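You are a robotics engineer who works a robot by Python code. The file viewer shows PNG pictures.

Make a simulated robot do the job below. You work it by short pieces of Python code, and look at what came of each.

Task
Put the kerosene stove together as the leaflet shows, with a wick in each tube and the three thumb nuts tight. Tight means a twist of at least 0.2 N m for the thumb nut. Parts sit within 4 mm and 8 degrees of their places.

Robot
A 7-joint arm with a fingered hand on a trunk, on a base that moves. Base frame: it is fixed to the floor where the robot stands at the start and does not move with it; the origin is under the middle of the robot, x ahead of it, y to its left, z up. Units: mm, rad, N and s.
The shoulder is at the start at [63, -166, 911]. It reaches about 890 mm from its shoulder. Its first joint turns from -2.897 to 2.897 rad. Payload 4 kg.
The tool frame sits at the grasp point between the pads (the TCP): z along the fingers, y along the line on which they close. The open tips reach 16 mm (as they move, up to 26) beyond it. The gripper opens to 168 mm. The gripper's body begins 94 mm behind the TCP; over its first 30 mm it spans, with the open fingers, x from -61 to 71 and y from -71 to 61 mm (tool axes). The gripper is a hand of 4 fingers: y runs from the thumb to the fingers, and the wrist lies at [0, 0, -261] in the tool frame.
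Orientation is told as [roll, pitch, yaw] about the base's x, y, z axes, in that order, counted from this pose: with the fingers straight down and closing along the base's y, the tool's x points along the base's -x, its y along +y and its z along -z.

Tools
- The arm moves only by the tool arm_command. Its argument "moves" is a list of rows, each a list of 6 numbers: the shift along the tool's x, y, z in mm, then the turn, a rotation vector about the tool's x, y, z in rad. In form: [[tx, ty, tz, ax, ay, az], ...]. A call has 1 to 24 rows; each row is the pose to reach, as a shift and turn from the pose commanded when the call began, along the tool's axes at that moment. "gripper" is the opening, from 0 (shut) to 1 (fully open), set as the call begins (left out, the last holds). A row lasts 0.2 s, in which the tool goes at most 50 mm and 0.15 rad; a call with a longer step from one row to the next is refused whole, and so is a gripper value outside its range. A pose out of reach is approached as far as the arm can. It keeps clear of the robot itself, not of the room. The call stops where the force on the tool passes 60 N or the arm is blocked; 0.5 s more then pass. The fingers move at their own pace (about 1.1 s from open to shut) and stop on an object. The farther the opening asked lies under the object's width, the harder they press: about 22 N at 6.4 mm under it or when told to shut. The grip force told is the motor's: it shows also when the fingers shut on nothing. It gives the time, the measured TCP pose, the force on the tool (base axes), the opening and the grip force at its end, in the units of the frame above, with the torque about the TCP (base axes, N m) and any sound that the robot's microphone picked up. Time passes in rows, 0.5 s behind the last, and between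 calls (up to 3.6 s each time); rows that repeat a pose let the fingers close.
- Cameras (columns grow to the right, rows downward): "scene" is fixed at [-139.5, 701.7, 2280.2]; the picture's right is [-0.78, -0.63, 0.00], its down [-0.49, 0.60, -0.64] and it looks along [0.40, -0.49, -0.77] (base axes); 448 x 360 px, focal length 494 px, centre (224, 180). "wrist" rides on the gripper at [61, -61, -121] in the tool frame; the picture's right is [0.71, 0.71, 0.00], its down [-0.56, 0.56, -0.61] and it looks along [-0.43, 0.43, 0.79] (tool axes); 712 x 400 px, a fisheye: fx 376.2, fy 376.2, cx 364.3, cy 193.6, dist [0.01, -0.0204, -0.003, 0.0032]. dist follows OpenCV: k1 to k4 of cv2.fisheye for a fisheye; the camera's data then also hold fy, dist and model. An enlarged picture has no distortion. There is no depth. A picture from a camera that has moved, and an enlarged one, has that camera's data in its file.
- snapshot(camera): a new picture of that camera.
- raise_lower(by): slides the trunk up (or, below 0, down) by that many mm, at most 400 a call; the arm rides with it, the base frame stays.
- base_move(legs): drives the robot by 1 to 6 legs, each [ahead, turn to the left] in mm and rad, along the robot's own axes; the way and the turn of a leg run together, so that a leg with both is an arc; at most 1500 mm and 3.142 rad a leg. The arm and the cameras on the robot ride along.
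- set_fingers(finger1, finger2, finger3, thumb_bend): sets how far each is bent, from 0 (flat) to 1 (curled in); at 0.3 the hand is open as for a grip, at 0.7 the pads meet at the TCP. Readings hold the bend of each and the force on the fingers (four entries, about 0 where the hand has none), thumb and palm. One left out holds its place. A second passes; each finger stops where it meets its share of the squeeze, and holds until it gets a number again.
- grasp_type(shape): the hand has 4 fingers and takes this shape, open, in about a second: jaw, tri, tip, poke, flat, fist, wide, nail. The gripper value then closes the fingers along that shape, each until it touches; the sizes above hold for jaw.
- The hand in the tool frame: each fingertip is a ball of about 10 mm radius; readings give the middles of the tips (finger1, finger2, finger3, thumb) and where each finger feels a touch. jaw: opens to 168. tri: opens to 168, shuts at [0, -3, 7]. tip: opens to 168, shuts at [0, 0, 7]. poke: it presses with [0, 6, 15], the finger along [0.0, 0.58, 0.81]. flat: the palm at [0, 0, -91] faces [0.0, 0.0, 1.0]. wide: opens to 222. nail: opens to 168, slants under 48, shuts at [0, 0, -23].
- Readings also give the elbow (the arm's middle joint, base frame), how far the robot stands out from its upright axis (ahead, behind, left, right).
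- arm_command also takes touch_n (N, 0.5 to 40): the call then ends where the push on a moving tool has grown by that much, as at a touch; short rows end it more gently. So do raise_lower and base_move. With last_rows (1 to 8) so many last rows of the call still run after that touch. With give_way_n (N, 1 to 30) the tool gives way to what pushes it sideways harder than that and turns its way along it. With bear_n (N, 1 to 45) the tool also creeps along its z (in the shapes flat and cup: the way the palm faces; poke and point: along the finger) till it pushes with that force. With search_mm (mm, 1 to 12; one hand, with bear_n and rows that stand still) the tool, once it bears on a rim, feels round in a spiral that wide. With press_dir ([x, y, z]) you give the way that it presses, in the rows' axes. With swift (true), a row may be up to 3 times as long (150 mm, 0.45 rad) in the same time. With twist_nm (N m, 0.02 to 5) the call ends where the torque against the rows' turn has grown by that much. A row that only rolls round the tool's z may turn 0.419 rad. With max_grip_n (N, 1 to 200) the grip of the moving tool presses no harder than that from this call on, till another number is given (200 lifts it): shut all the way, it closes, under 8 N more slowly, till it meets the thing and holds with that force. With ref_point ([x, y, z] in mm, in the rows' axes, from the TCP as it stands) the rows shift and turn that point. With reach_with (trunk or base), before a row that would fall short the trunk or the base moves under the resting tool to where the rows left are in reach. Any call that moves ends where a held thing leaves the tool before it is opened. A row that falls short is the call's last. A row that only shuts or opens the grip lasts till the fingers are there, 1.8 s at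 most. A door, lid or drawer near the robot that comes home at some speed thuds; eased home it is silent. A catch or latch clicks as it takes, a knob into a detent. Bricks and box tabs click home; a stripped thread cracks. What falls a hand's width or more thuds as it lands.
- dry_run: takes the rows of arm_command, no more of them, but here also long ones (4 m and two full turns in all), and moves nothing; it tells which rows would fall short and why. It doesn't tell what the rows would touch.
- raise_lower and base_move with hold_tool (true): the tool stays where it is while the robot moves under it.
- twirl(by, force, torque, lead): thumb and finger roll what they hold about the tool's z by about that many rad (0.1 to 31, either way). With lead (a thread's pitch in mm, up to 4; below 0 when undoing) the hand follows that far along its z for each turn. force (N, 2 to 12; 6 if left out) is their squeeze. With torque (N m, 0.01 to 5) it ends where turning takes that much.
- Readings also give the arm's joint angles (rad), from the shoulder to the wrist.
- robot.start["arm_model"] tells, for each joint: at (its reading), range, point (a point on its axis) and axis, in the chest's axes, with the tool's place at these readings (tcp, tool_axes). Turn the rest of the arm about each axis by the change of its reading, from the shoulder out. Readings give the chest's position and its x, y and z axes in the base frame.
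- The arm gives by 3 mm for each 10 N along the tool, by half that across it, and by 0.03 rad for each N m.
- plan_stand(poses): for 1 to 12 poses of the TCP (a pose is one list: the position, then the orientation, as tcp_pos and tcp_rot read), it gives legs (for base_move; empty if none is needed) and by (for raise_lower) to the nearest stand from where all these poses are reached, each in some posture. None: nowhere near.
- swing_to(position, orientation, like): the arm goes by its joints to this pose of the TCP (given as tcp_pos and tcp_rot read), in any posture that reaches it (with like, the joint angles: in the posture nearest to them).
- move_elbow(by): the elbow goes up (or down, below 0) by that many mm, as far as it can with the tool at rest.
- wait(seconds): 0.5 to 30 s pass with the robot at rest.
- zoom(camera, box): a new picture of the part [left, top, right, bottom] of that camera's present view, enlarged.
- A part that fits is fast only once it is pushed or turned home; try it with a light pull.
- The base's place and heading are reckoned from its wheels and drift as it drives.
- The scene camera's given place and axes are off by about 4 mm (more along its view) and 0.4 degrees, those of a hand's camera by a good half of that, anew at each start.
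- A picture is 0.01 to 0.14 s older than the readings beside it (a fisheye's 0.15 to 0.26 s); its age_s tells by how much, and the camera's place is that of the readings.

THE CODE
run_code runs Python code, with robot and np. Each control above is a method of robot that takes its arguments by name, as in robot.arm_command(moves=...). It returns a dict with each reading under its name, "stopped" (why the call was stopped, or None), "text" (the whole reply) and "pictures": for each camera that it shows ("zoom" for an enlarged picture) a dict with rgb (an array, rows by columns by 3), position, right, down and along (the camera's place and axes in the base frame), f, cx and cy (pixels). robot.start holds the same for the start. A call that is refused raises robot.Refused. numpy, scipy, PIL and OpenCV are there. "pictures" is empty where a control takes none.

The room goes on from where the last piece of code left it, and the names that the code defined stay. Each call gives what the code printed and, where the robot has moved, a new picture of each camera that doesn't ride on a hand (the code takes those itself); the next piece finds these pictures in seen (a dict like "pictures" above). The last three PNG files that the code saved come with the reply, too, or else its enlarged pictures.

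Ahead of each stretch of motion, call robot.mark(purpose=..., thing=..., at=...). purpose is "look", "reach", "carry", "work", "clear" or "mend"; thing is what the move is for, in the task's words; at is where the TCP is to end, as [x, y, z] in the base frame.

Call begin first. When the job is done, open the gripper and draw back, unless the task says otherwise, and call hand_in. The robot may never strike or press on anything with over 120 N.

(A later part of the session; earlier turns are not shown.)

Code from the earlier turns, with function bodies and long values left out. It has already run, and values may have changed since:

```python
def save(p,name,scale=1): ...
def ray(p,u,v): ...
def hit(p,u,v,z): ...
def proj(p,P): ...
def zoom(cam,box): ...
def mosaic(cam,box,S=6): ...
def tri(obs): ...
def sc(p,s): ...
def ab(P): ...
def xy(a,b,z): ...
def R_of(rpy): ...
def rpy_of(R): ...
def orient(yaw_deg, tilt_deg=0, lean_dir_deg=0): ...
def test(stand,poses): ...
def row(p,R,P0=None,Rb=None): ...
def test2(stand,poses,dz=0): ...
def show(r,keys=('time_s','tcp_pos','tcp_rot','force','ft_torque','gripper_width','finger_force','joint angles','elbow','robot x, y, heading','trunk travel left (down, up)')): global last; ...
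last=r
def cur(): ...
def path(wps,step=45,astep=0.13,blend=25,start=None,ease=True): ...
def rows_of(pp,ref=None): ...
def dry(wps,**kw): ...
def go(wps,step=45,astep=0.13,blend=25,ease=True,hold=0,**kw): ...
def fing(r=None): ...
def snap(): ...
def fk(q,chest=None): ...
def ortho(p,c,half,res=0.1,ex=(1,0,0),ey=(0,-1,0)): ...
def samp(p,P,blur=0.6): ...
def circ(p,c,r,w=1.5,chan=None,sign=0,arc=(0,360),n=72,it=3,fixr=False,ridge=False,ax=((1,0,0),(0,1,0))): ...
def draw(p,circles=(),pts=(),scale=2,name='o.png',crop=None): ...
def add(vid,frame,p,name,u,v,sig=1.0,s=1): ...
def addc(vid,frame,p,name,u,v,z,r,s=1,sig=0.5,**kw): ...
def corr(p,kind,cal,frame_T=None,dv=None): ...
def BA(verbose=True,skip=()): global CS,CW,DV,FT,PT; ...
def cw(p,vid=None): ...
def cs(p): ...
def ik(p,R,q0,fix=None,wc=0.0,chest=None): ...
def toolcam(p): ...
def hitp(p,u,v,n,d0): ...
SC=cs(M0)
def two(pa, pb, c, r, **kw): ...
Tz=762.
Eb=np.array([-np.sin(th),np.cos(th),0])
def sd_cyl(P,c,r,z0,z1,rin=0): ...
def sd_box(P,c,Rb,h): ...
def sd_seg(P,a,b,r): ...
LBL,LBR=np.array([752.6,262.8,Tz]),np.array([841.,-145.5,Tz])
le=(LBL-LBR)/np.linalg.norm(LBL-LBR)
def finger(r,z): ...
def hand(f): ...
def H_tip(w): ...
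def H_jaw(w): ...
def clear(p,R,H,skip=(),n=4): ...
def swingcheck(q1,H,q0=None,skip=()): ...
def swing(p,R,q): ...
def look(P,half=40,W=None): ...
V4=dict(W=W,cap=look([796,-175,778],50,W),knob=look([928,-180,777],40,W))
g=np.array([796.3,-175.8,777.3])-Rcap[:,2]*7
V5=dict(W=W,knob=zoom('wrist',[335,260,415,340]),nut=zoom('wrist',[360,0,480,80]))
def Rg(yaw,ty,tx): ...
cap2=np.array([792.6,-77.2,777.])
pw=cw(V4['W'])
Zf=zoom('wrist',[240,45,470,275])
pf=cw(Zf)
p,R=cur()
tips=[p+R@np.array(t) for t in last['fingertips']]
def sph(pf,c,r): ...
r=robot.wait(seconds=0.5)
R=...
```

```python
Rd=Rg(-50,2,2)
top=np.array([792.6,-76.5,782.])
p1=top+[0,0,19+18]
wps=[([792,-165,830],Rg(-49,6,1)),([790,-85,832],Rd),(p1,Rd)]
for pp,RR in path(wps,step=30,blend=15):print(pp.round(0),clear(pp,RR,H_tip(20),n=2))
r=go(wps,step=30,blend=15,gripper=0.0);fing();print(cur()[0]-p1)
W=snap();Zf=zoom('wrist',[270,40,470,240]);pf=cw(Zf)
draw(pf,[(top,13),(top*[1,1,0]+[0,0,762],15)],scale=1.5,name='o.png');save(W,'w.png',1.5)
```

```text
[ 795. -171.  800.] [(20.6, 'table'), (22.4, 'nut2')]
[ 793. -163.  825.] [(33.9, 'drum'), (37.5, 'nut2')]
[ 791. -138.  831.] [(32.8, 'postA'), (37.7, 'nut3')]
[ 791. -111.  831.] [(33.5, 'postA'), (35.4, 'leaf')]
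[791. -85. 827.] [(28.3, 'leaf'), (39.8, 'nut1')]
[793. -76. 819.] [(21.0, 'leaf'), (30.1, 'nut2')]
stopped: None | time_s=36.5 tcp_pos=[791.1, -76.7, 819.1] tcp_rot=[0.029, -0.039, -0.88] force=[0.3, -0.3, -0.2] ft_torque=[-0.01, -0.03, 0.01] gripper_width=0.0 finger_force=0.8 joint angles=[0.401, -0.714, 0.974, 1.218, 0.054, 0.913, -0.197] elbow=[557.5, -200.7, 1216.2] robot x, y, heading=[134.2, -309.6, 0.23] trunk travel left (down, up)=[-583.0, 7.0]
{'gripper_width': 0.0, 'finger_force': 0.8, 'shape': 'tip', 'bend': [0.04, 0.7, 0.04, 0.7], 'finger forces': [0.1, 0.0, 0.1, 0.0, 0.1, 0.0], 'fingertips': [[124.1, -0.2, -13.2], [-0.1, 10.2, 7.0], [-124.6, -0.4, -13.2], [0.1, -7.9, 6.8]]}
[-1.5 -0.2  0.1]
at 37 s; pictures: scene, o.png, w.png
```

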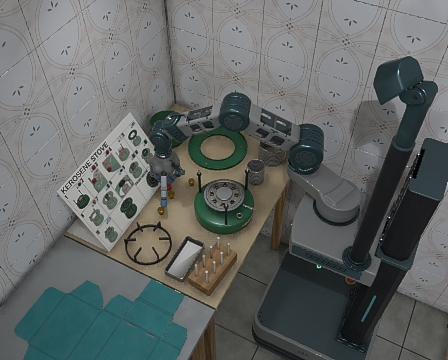

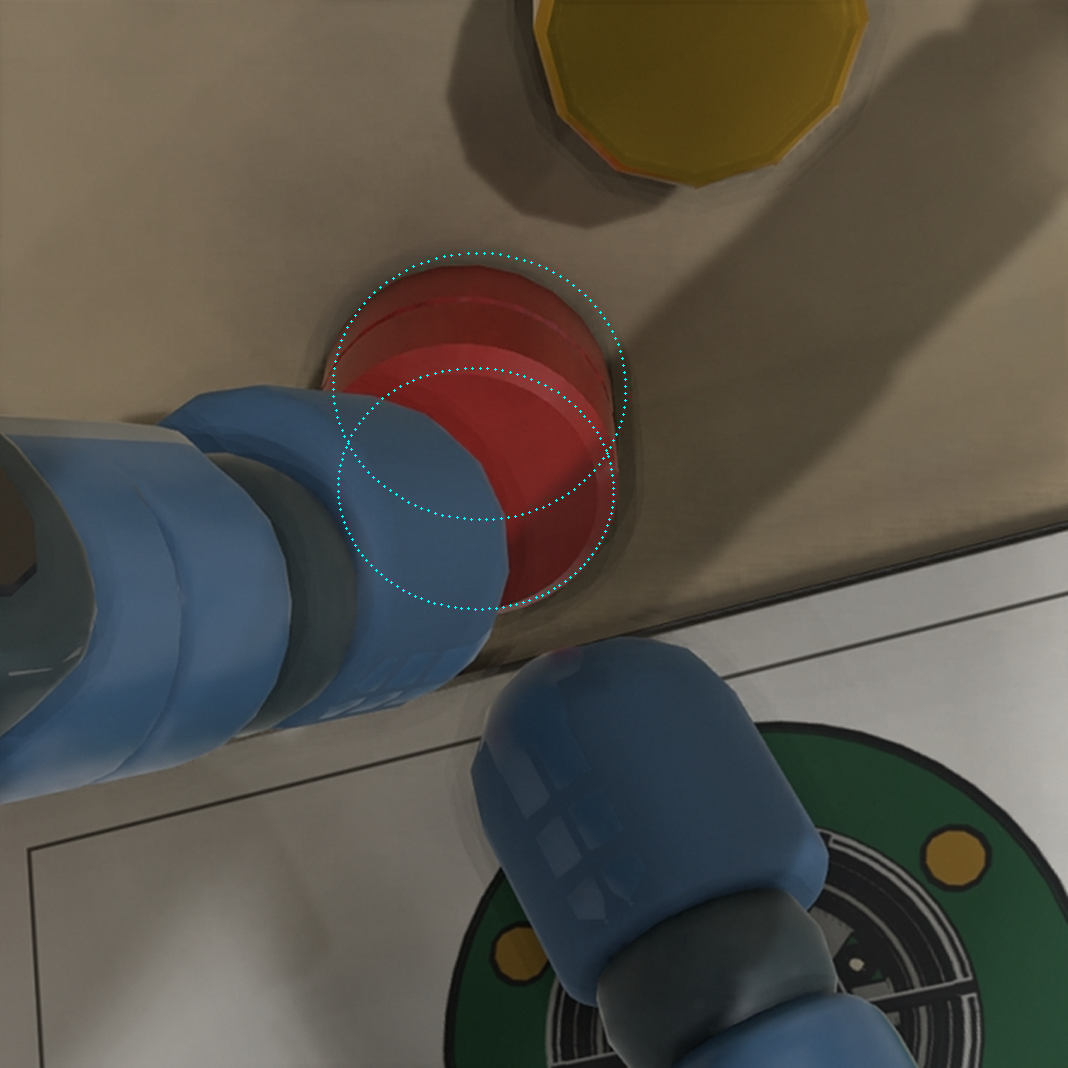

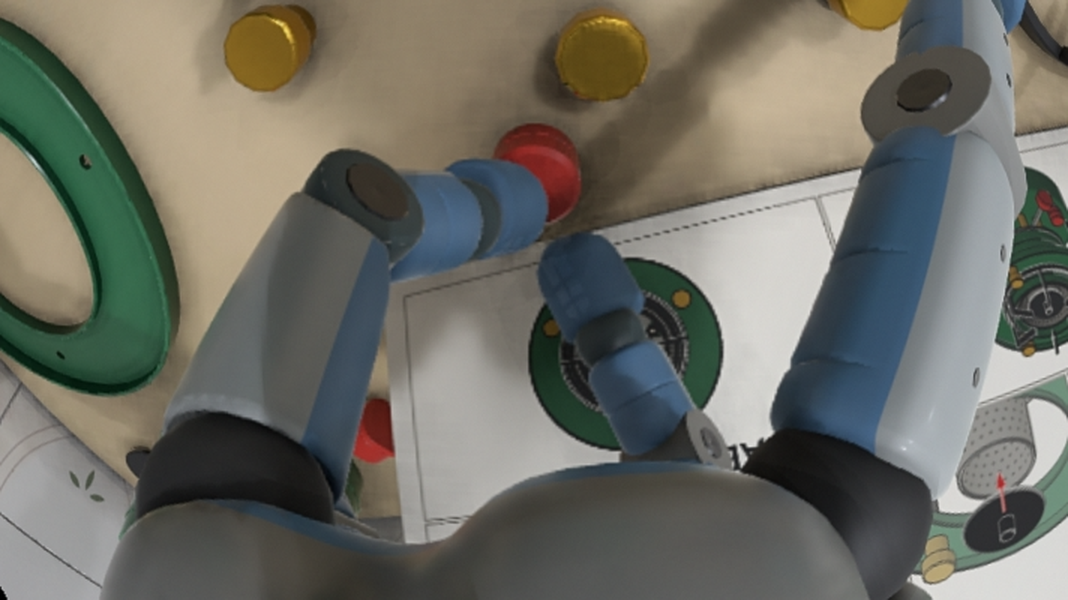

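```python
p,R=cur();tips=[p+R@np.array(t) for t in last['fingertips']]
V6=dict(W=W,Zf=Zf,n2=zoom('wrist',[350,0,450,90]),n3=zoom('wrist',[130,0,230,80]),above=zoom('wrist',[340,160,500,310]))
draw(pf,[sph(pf,tips[1],10),sph(pf,tips[3],10)],pts=[tips[1],tips[3]],scale=1.5,name='o.png')
cb=circ(pf,[792.6,-76.5,762],15,w=3,arc=(120,220),chan=(1,-1,0),fixr=True);print(cb)
```

```text
(array([793.74, -77.96, 762.  ]), 15, 0.03517063645201457, 72)
at 37 s; pictures: o.png
```

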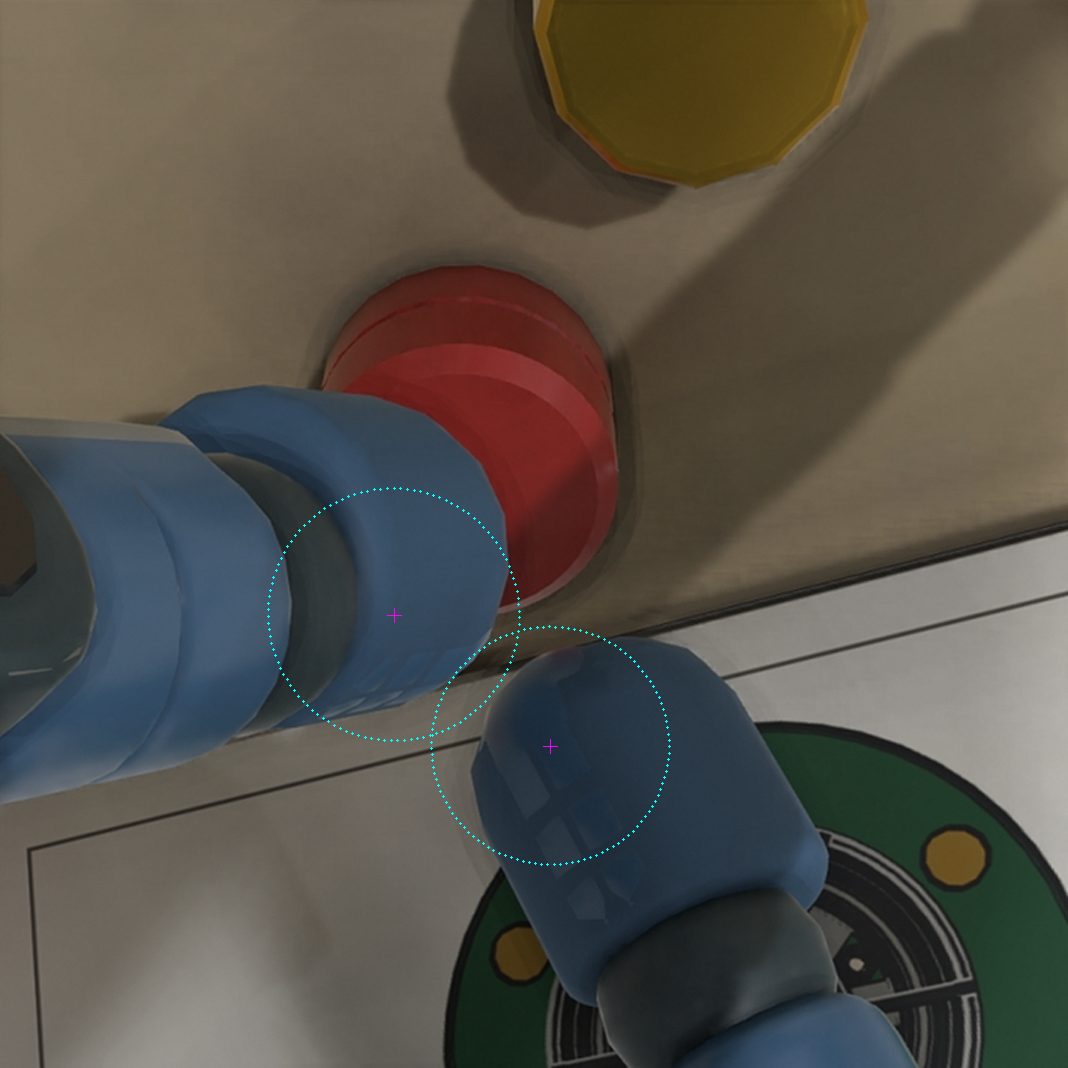

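```python
p,R=cur()
r=go([([793.2,-77,792],Rd)],step=5,ease=False,touch_n=2.5);fing();print(r['text'].split('\n')[-1])
save(zoom('wrist',[270,40,470,240]),'a.png')
```

```text
stopped: stopped in row 6: the force on the tool changed by as much as was asked; the commanded pose now lies on the row's line, as far along as the tool got | time_s=38.4 tcp_pos=[794.0, -76.5, 797.3] tcp_rot=[0.032, -0.03, -0.873] force=[0.5, 0.9, 1.1] ft_torque=[0.06, -0.03, -0.03] gripper_width=0.0 finger_force=21.5 joint angles=[0.394, -0.693, 1.025, 1.204, 0.035, 0.876, -0.202] elbow=[567.8, -200.8, 1202.2] robot x, y, heading=[134.2, -309.6, 0.23] trunk travel left (down, up)=[-583.0, 7.0]
stopped in row 6: the force on the tool changed by as much as was asked; the commanded pose now lies on the row's line, as far along as the tool got
{'gripper_width': 0.0, 'finger_force': 21.5, 'shape': 'tip', 'bend': [0.19, 0.71, 0.26, 0.7], 'finger forces': [0.0, 0.0, 0.3, 0.0, 0.0, 0.0], 'fingertips': [[107.1, 0.4, 0.8], [-0.4, 7.9, 5.8], [-99.2, 0.3, 4.2], [-1.1, -5.5, 4.5]]}
stopped in row 6: the force on the tool changed by as much as was asked; the commanded pose now lies on the row's line, as far along as the tool got
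at 38 s; pictures: scene, a.png
```

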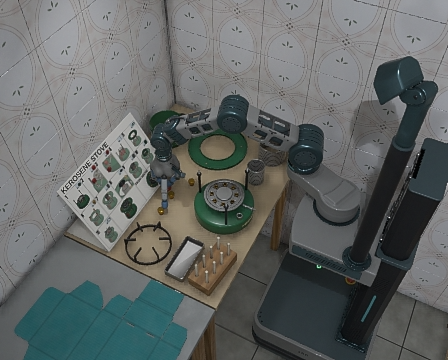

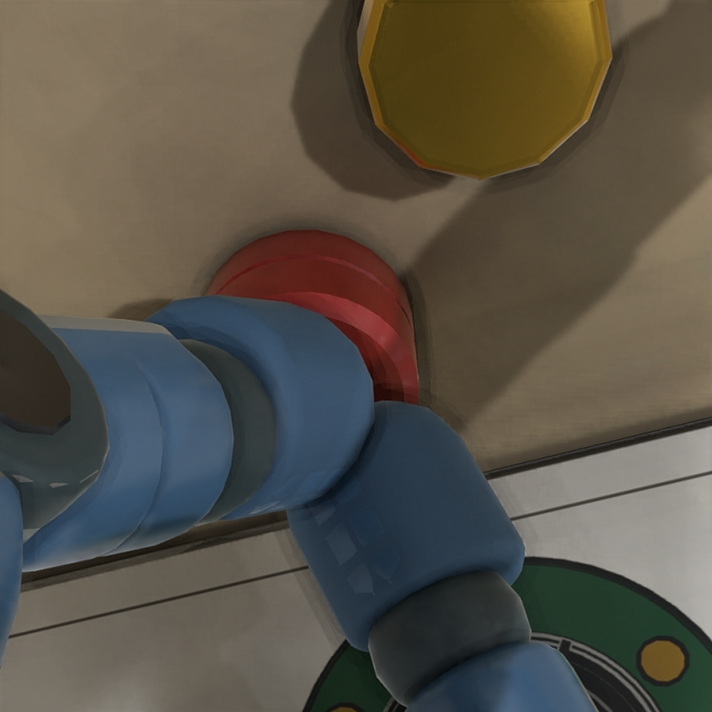

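```python
print(last['text'])
Sx=zoom('scene',[130,140,205,220]);save(Sx,'s.png',3)
save(snap(),'w.png',1.5)
```

```text
time_s: 38.4
tcp_pos: [794.0, -76.5, 797.3]
tcp_rot: [0.032, -0.03, -0.873]
force: [0.5, 0.9, 1.1]
ft_torque: [0.06, -0.03, -0.03]
gripper_width: 0.0
finger_force: 21.5
shape: tip
bend: [0.19, 0.71, 0.26, 0.7]
finger forces: [0.0, 0.0, 0.3, 0.0, 0.0, 0.0]
fingertips: [[107.1, 0.4, 0.8], [-0.4, 7.9, 5.8], [-99.2, 0.3, 4.2], [-1.1, -5.5, 4.5]]
joint angles: [0.394, -0.693, 1.025, 1.204, 0.035, 0.876, -0.202]
elbow: [567.8, -200.8, 1202.2]
joints allow a turn about the tool's z of: [3.316, -2.793]
trunk travel left (down, up): [-583.0, 7.0]
robot x, y, heading: [134.2, -309.6, 0.23]
stands out: [754.0, 262.0, 267.0, 267.0]
chest position: [135.0, -307.8, 1097.8]
chest axes: [[0.9741, 0.226, -0.0001], [-0.226, 0.9741, 0.0], [0.0001, 0.0001, 1.0]]
stops so far: 1
stopped in row 6: the force on the tool changed by as much as was asked; the commanded pose now lies on the row's line, as far along as the tool got
at 38 s; pictures: s.png, w.png
```

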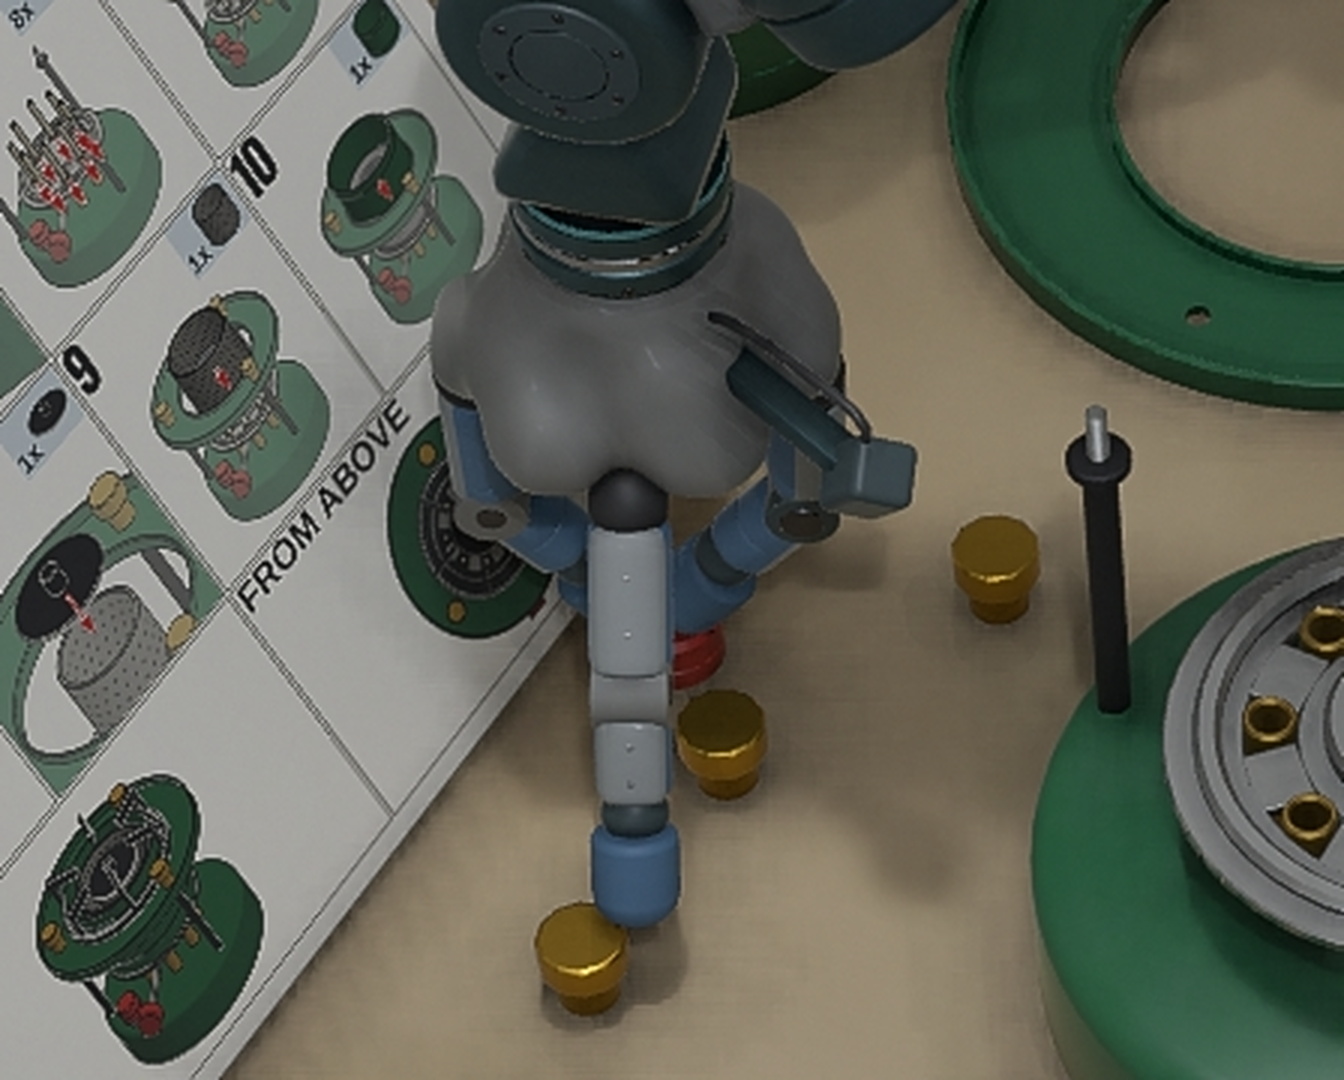

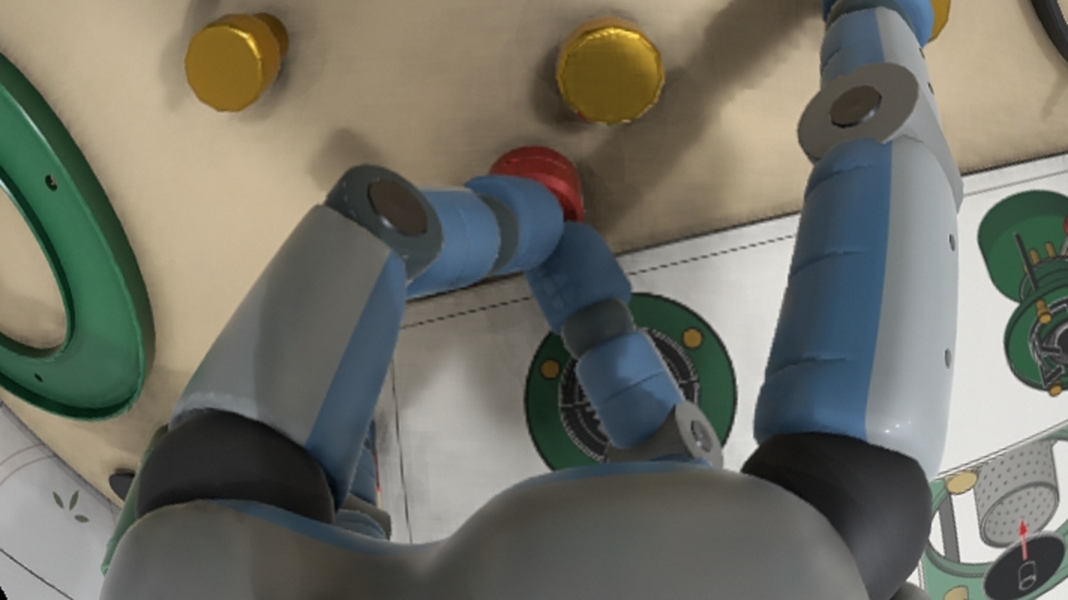

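```python
r=robot.wait(seconds=0.5);show(r);fing()
```

```text
stopped: None | time_s=38.9 tcp_pos=[793.8, -76.7, 797.4] tcp_rot=[0.032, -0.03, -0.873] force=[0.1, -0.4, 0.3] ft_torque=[-0.03, 0.01, -0.02] gripper_width=0.0 finger_force=21.7 joint angles=[0.394, -0.693, 1.025, 1.204, 0.037, 0.876, -0.202] elbow=[567.8, -200.8, 1202.2] robot x, y, heading=[134.2, -309.6, 0.23] trunk travel left (down, up)=[-583.0, 7.0]
{'gripper_width': 0.0, 'finger_force': 21.7, 'shape': 'tip', 'bend': [0.22, 0.71, 0.26, 0.7], 'finger forces': [0.0, 0.1, 0.3, 0.0, 0.0, 0.0], 'fingertips': [[102.8, 0.3, 3.1], [-0.4, 7.9, 5.8], [-98.2, -0.1, 5.4], [-1.1, -5.5, 4.5]]}
at 39 s; pictures: scene
```

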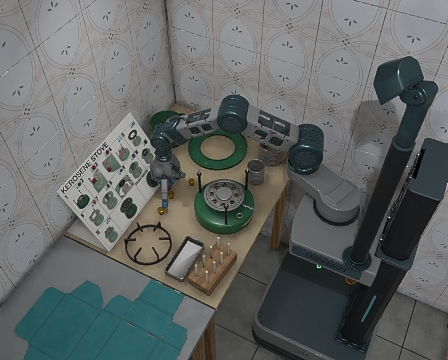

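```python
p,R=cur()
r=go([(p+[-1,-2,17],R)],step=10,ease=False);fing()
r=robot.arm_command(moves=[[0]*6],gripper=0.035);show(r);fing()
Sx=zoom('scene',[130,140,205,220]);save(Sx,'s.png',3)
```

```text
stopped: None | time_s=39.7 tcp_pos=[793.3, -79.7, 814.1] tcp_rot=[0.033, -0.029, -0.87] force=[0.2, -0.2, -0.4] ft_torque=[0.02, 0.0, 0.02] gripper_width=0.0 finger_force=21.8 joint angles=[0.403, -0.702, 0.977, 1.227, 0.037, 0.901, -0.204] elbow=[562.8, -203.1, 1213.1] robot x, y, heading=[134.2, -309.6, 0.23] trunk travel left (down, up)=[-583.0, 7.0]
{'gripper_width': 0.0, 'finger_force': 21.8, 'shape': 'tip', 'bend': [0.27, 0.71, 0.27, 0.7], 'finger forces': [0.0, 0.1, 0.0, 0.0, 0.0, 0.0], 'fingertips': [[98.6, -0.6, 4.4], [-0.4, 7.9, 5.8], [-98.2, -0.1, 5.4], [-1.1, -5.5, 4.5]]}
stopped: None | time_s=40.7 tcp_pos=[793.4, -79.7, 813.7] tcp_rot=[0.032, -0.029, -0.87] force=[0.1, -0.3, -0.7] ft_torque=[0.0, 0.0, 0.01] gripper_width=6.0 finger_force=0.1 joint angles=[0.401, -0.7, 0.979, 1.225, 0.037, 0.902, -0.204] elbow=[560.8, -204.4, 1216.4] robot x, y, heading=[134.2, -309.6, 0.23] trunk travel left (down, up)=[-583.0, 7.0]
{'gripper_width': 6.0, 'finger_force': 0.1, 'shape': 'tip', 'bend': [0.06, 0.69, 0.05, 0.68], 'finger forces': [0.1, 0.0, 0.0, 0.0, 0.1, 0.0], 'fingertips': [[123.9, -0.1, -12.5], [-0.3, 11.7, 7.3], [-123.4, -0.7, -11.7], [0.3, -11.7, 6.7]]}
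at 41 s; pictures: scene, s.png
```

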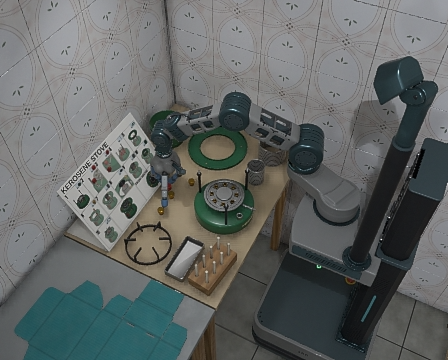

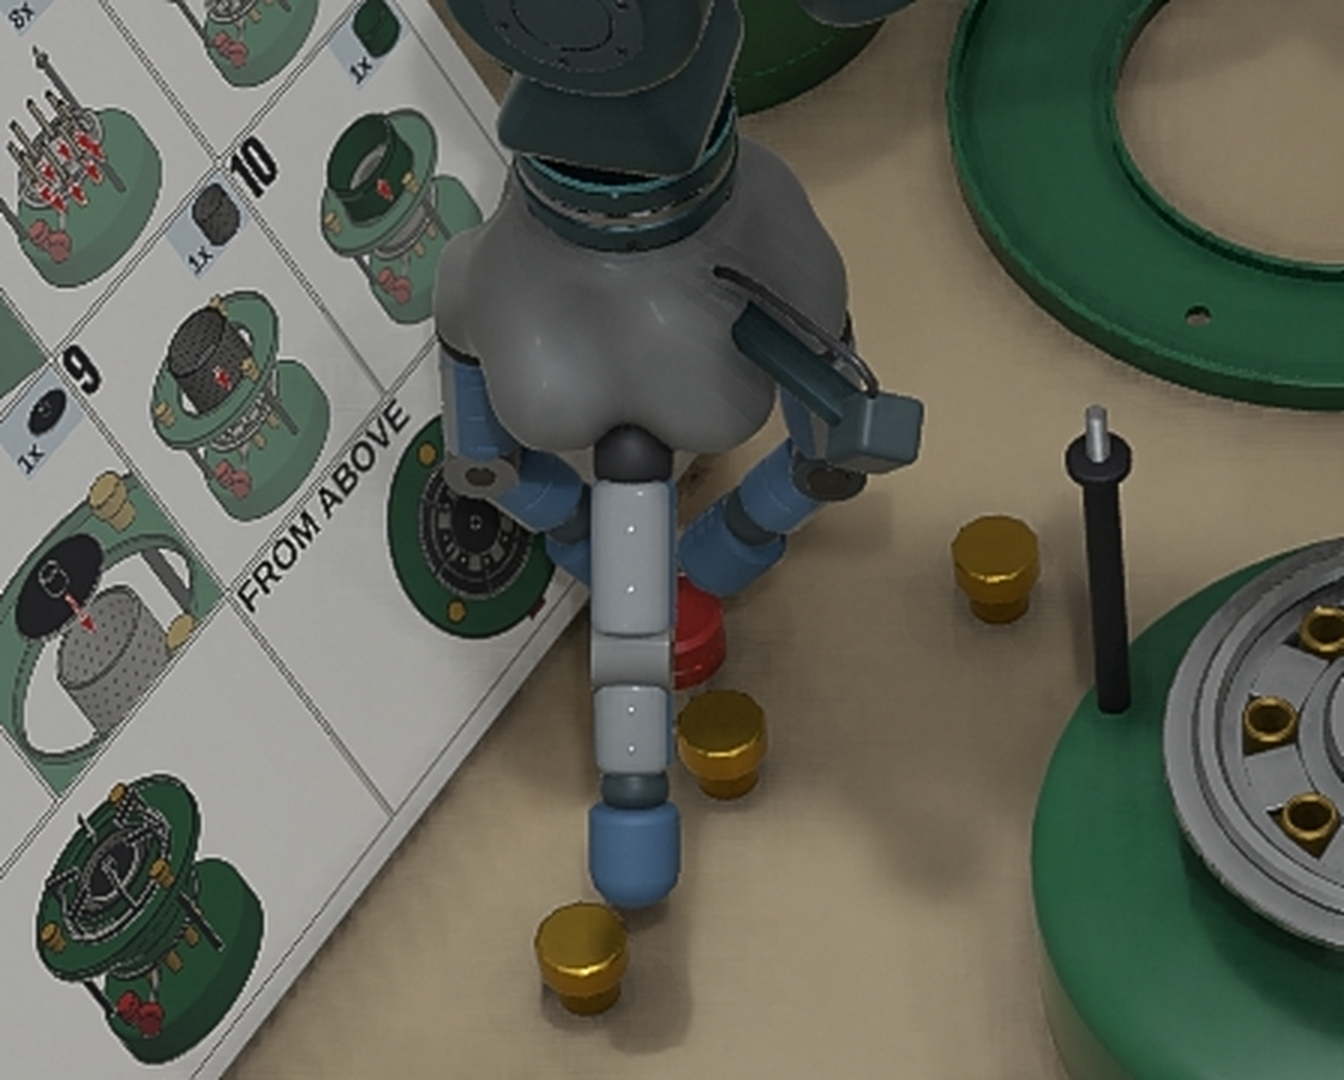

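```python
r=go([([793.4,-77.3,791],Rd)],step=4,ease=False,touch_n=2.5);fing()
save(zoom('wrist',[270,40,470,240]),'a.png')
```

```text
stopped: stopped in row 6: the force on the tool changed by as much as was asked; the commanded pose now lies on the row's line, as far along as the tool got | time_s=42.5 tcp_pos=[791.5, -78.2, 798.6] tcp_rot=[0.039, -0.035, -0.87] force=[-0.1, 0.9, 2.0] ft_torque=[-0.01, 0.01, 0.0] gripper_width=5.0 finger_force=0.1 joint angles=[0.396, -0.698, 1.011, 1.227, 0.04, 0.86, -0.202] elbow=[565.5, -200.7, 1206.4] robot x, y, heading=[134.2, -309.6, 0.23] trunk travel left (down, up)=[-583.0, 7.0]
stopped in row 6: the force on the tool changed by as much as was asked; the commanded pose now lies on the row's line, as far along as the tool got
{'gripper_width': 5.0, 'finger_force': 0.1, 'shape': 'tip', 'bend': [0.05, 0.69, 0.04, 0.69], 'finger forces': [0.1, 0.0, 0.0, 0.1, 1.6, 0.0], 'fingertips': [[123.9, -0.5, -13.1], [-0.3, 11.7, 7.3], [-123.8, -0.4, -13.2], [0.3, -11.7, 6.7]], 'touch': [None, None, None, [-0.5, -11.9, 17.6]]}
at 42 s; pictures: scene, a.png
```

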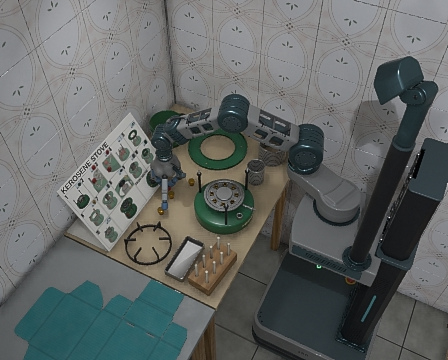

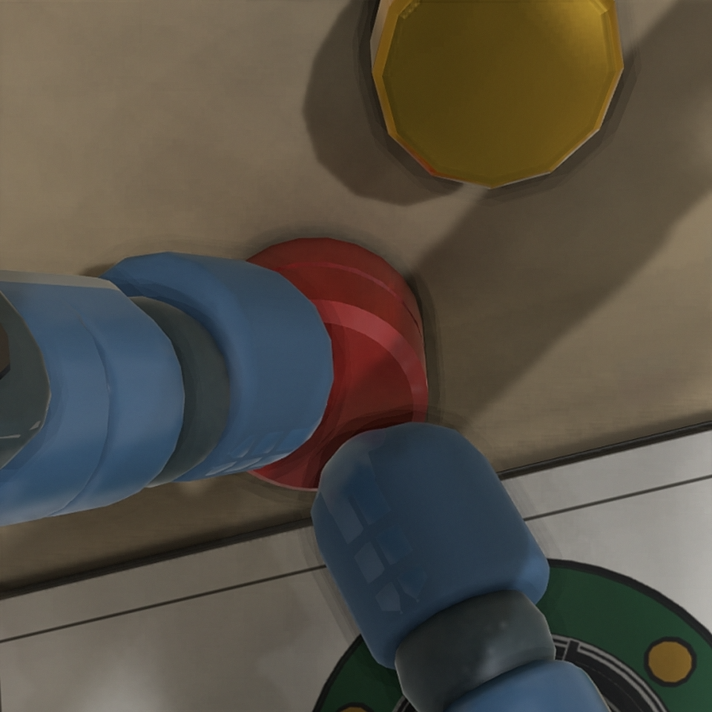

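```python
p,R=cur()
Rd2=Rg(-50,2,0)
r=go([([p[0]+0.5,p[1]-3,p[2]],Rd2),([791.5,-184,p[2]],Rd2)],step=12,blend=0,bear_n=4);fing()
save(zoom('wrist',[270,40,470,240]),'a.png')
Sx=zoom('scene',[150,140,225,220]);save(Sx,'s.png',2)
```

```text
stopped: None | time_s=45.0 tcp_pos=[792.2, -184.0, 797.8] tcp_rot=[0.005, -0.033, -0.879] force=[-0.2, 0.4, 3.3] ft_torque=[0.06, 0.01, -0.02] gripper_width=5.5 finger_force=0.1 joint angles=[0.548, -0.695, 0.934, 1.381, 0.042, 0.812, -0.349] elbow=[567.5, -262.6, 1227.8] robot x, y, heading=[134.2, -309.6, 0.23] trunk travel left (down, up)=[-583.0, 7.0]
{'gripper_width': 5.5, 'finger_force': 0.1, 'shape': 'tip', 'bend': [0.05, 0.69, 0.04, 0.69], 'finger forces': [0.0, 3.2, 0.0, 0.0, 0.0, 0.1], 'fingertips': [[123.9, -0.5, -13.1], [-0.3, 11.7, 7.3], [-123.8, -0.4, -13.2], [0.0, -14.1, 6.5]], 'touch': [None, [6.1, 12.9, 17.3], None, None]}
at 45 s; pictures: scene, a.png, s.png
```

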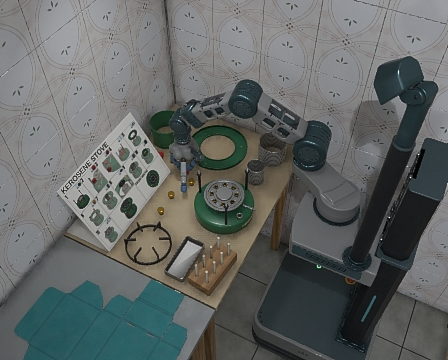

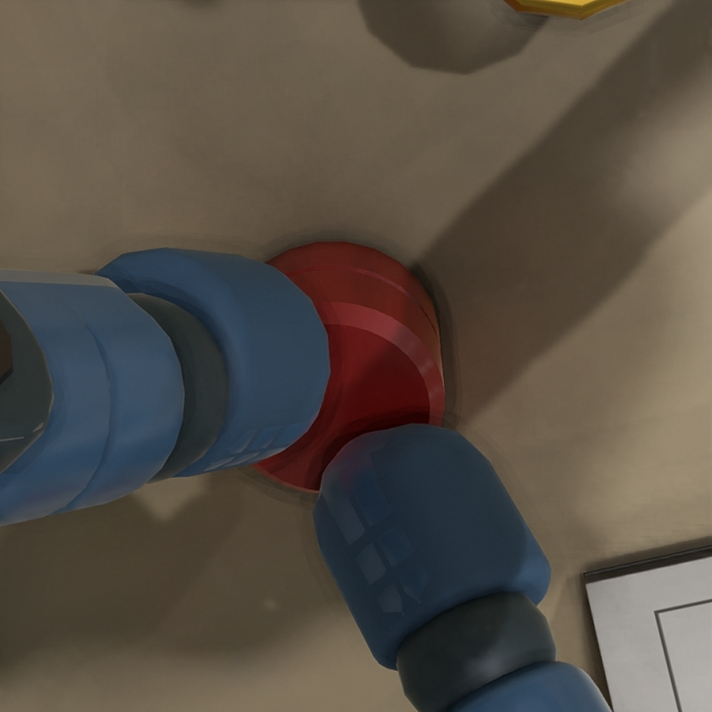

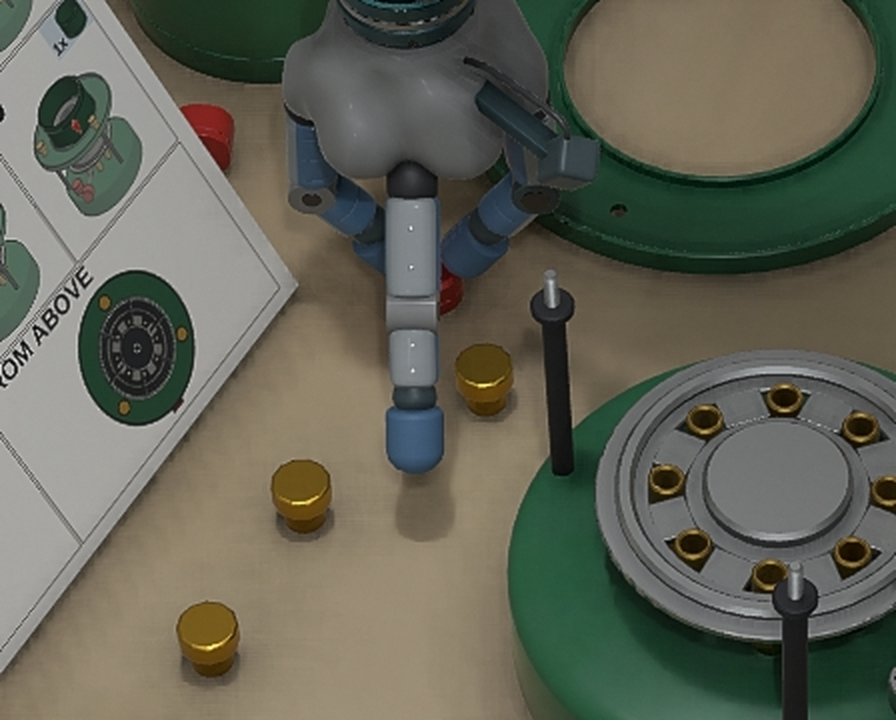

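```python
robot.mark(purpose='reach',thing='filler cap',at=[792,-183,784])
p,R=cur()
r=go([(p+[0,0,9],R)],step=10,ease=False)
Rcap=Rg(-48,9,-2)
r=go([(np.array([792.5,-183,777.])-Rcap[:,2]*32,Rcap)],step=10,astep=0.045,ease=False,gripper=0.32);fing()
W=snap();Zf=zoom('wrist',[270,40,470,240]);pf=cw(Zf)
cb=circ(pf,[792.5,-183,762],15,w=3,arc=(110,240),chan=(1,-1,0),fixr=True,it=4);print(cb)
ct=circ(pf,cb[0]+[0,0,18.7],13,w=1,it=4);print(ct)
draw(pf,[(cb[0],15),(ct[0],ct[1])],scale=1.2,name='o.png');
```

```text
stopped: None | time_s=45.8 tcp_pos=[792.2, -184.0, 805.8] tcp_rot=[0.003, -0.033, -0.877] force=[0.8, 0.2, 0.2] ft_torque=[0.04, 0.01, -0.03] gripper_width=4.6 finger_force=0.1 joint angles=[0.548, -0.695, 0.915, 1.386, 0.045, 0.829, -0.351] elbow=[563.9, -262.2, 1232.3] robot x, y, heading=[134.2, -309.6, 0.23] trunk travel left (down, up)=[-583.0, 7.0]
stopped: None | time_s=46.9 tcp_pos=[789.6, -179.8, 808.3] tcp_rot=[-0.035, -0.158, -0.833] force=[-0.2, -0.8, -0.8] ft_torque=[-0.03, 0.03, 0.04] gripper_width=54.8 finger_force=0.1 joint angles=[0.504, -0.756, 0.901, 1.421, 0.234, 0.801, -0.424] elbow=[554.0, -235.2, 1236.0] robot x, y, heading=[134.2, -309.6, 0.23] trunk travel left (down, up)=[-583.0, 7.0]
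{'gripper_width': 54.8, 'finger_force': 0.1, 'shape': 'tip', 'bend': [0.05, 0.57, 0.04, 0.57], 'finger forces': [0.1, 0.1, 0.1, 0.1, 0.0, 0.0], 'fingertips': [[123.9, -0.5, -13.1], [-0.5, 36.2, 5.0], [-123.8, -0.4, -13.2], [-0.6, -36.9, 5.5]]}
(array([ 794.03, -182.65,  762.  ]), 15, 0.048645476794315634, 72)
(array([ 793.84, -182.65,  780.7 ]), np.float64(12.86709081312046), 0.0223511959225986, 70)
at 47 s; pictures: scene, o.png
```

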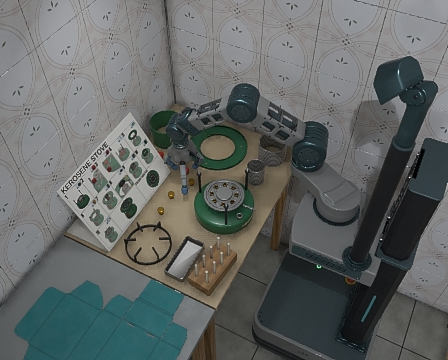

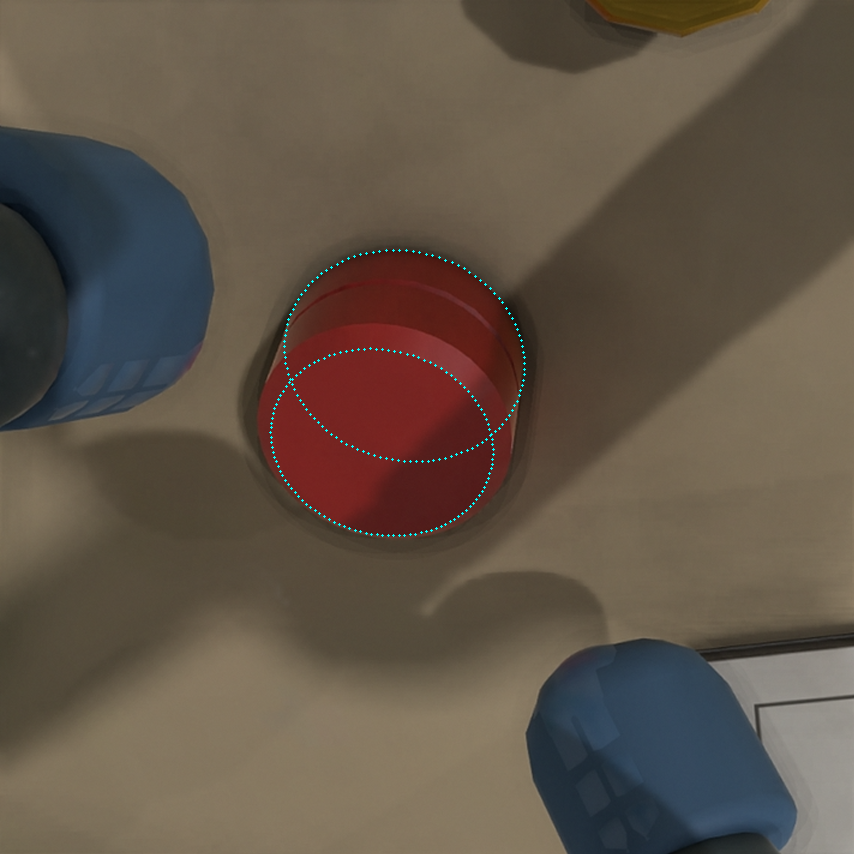

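```python
g=np.array([793.9,-182.7,775.5])-Rcap[:,2]*7
r=go([(g,Rcap)],step=5,ease=False,touch_n=2.5);fing();print(cur()[0]-g)
Zf=zoom('wrist',[270,40,470,240]);save(Zf,'a.png')
if not r['stopped'] and np.linalg.norm((cur()[0]-g)[:2])<2:
    r=robot.arm_command(moves=[[0]*6],gripper=0.12,max_grip_n=14);show(r);fing()
    Zf=zoom('wrist',[270,40,470,240]);save(Zf,'b.png')
```

```text
stopped: None | time_s=48.6 tcp_pos=[795.1, -180.5, 783.4] tcp_rot=[-0.037, -0.158, -0.844] force=[0.3, 0.2, -0.2] ft_torque=[0.0, 0.0, 0.0] gripper_width=54.8 finger_force=0.0 joint angles=[0.49, -0.73, 0.972, 1.389, 0.225, 0.763, -0.415] elbow=[566.7, -231.5, 1216.5] robot x, y, heading=[134.2, -309.6, 0.23] trunk travel left (down, up)=[-583.0, 7.0]
{'gripper_width': 54.8, 'finger_force': 0.0, 'shape': 'tip', 'bend': [0.05, 0.57, 0.04, 0.57], 'finger forces': [0.0, 0.1, 0.0, 0.0, 0.0, 0.0], 'fingertips': [[123.9, -0.5, -13.1], [-0.5, 36.2, 5.0], [-123.8, -0.4, -13.2], [-0.6, -36.9, 5.5]]}
[1.75 1.22 0.99]
at 49 s; pictures: scene, a.png
```

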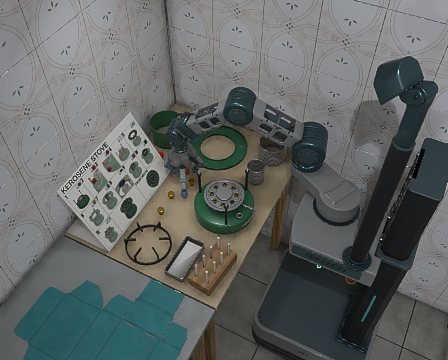

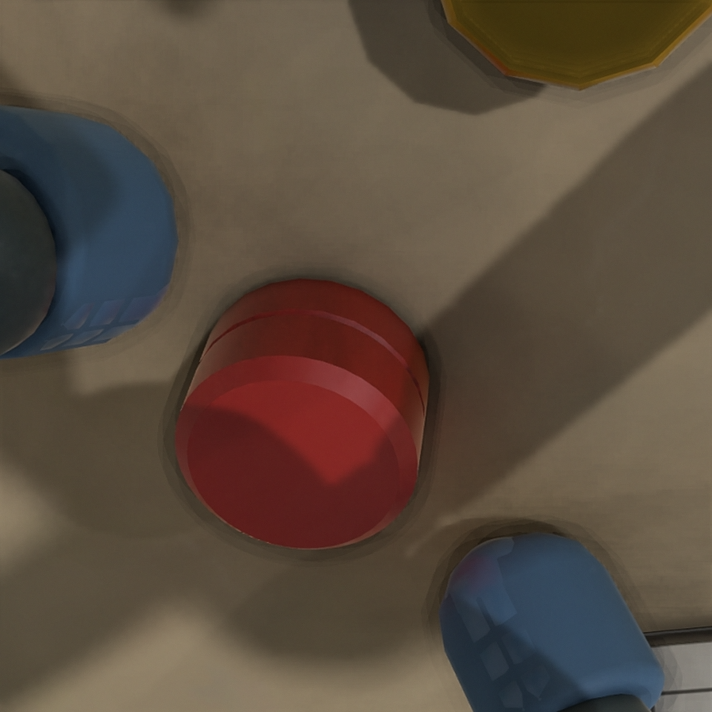

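```python
rw=row(g+[0,0,-0.5],Rcap,*cur())
r=robot.arm_command(moves=[rw]*5,gripper=0.12,max_grip_n=14);show(r);fing();print(cur()[0]-g)
Zf=zoom('wrist',[270,40,470,240]);save(Zf,'b.png')
```

```text
stopped: None | time_s=50.0 tcp_pos=[791.8, -180.7, 781.7] tcp_rot=[-0.037, -0.156, -0.835] force=[-0.9, 0.7, 2.4] ft_torque=[0.2, 0.2, -0.05] gripper_width=29.2 finger_force=11.5 joint angles=[0.497, -0.735, 0.969, 1.401, 0.216, 0.756, -0.419] elbow=[563.9, -232.5, 1219.0] robot x, y, heading=[134.2, -309.6, 0.23] trunk travel left (down, up)=[-583.0, 7.0]
{'gripper_width': 29.2, 'finger_force': 11.5, 'shape': 'tip', 'bend': [0.15, 0.65, 0.17, 0.63], 'finger forces': [2.3, 7.2, 0.1, 0.0, 7.3, 0.1], 'fingertips': [[112.2, -0.5, -2.4], [0.0, 22.0, 5.8], [-109.1, 0.6, -1.7], [-0.1, -21.2, 5.9]], 'touch': [[113.2, -0.4, 4.3], [-1.5, 14.4, 6.0], None, [-2.0, -15.0, 5.7]]}
[-1.55  1.02 -0.71]
at 50 s; pictures: scene, b.png
```

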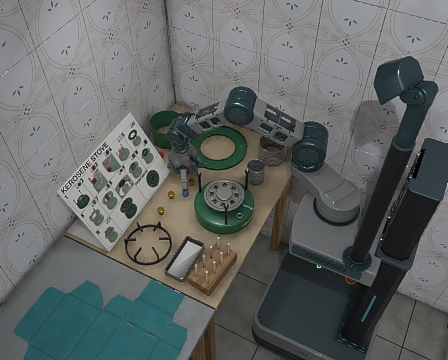

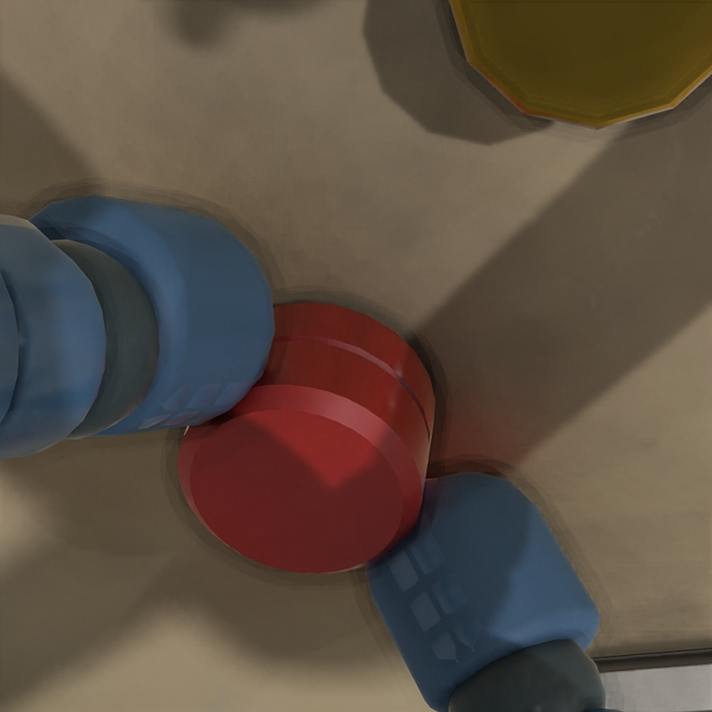

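```python
robot.mark(purpose='carry',thing='filler cap',at=[465,-115,846])
pf=cw(Zf);ct=circ(pf,[793.9,-182.7,781],13,w=2,it=4,fixr=True);p,R=cur();capT=R.T@(ct[0]-p);print('cap top in tool',ct,capT)
r=go([(p+[0,0,60],R)],step=22);fing()
r=robot.set_fingers(finger1=0.0,finger3=0.0);show(r);fing()
Zf=zoom('wrist',[270,40,470,240]);save(Zf,'b.png')
```

```text
cap top in tool (array([ 793.17, -182.74,  781.  ]), 13, 0.06696409996486441, 70) [-2.29 -0.32  1.08]
stopped: None | time_s=51.4 tcp_pos=[792.2, -180.9, 840.4] tcp_rot=[-0.036, -0.156, -0.833] force=[0.2, 1.1, -0.3] ft_torque=[0.0, 0.01, -0.01] gripper_width=27.8 finger_force=14.2 joint angles=[0.494, -0.738, 0.827, 1.428, 0.25, 0.864, -0.454] elbow=[544.6, -238.3, 1247.5] robot x, y, heading=[134.2, -309.6, 0.23] trunk travel left (down, up)=[-583.0, 7.0]
{'gripper_width': 27.8, 'finger_force': 14.2, 'shape': 'tip', 'bend': [0.27, 0.65, 0.25, 0.64], 'finger forces': [0.0, 12.5, 0.0, 0.0, 12.4, 0.1], 'fingertips': [[96.9, 0.4, 5.0], [0.5, 20.9, 6.3], [-100.2, -0.7, 3.6], [-0.3, -21.4, 4.3]], 'touch': [None, [-1.4, 14.5, 5.9], None, [-0.1, -13.7, 5.8]]}
stopped: None | time_s=52.3 tcp_pos=[792.2, -181.0, 840.2] tcp_rot=[-0.036, -0.156, -0.833] force=[0.1, 0.8, -0.2] ft_torque=[-0.01, 0.0, -0.01] gripper_width=104.4 finger_force=12.6 joint angles=[0.492, -0.738, 0.827, 1.428, 0.251, 0.864, -0.454] elbow=[546.2, -238.5, 1249.8] robot x, y, heading=[134.2, -309.6, 0.23] trunk travel left (down, up)=[-583.0, 7.0]
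{'gripper_width': 104.4, 'finger_force': 12.6, 'shape': 'fingers', 'bend': [0.12, 0.65, 0.1, 0.64], 'finger forces': [0.1, 12.4, 0.0, 0.1, 12.4, 0.1], 'fingertips': [[116.9, 0.0, -6.2], [0.5, 20.9, 6.3], [-118.1, 0.2, -7.7], [0.2, -20.7, 6.5]], 'touch': [None, [-0.8, 14.2, 6.2], None, [-1.0, -15.2, 5.7]]}
at 52 s; pictures: scene, b.png
```

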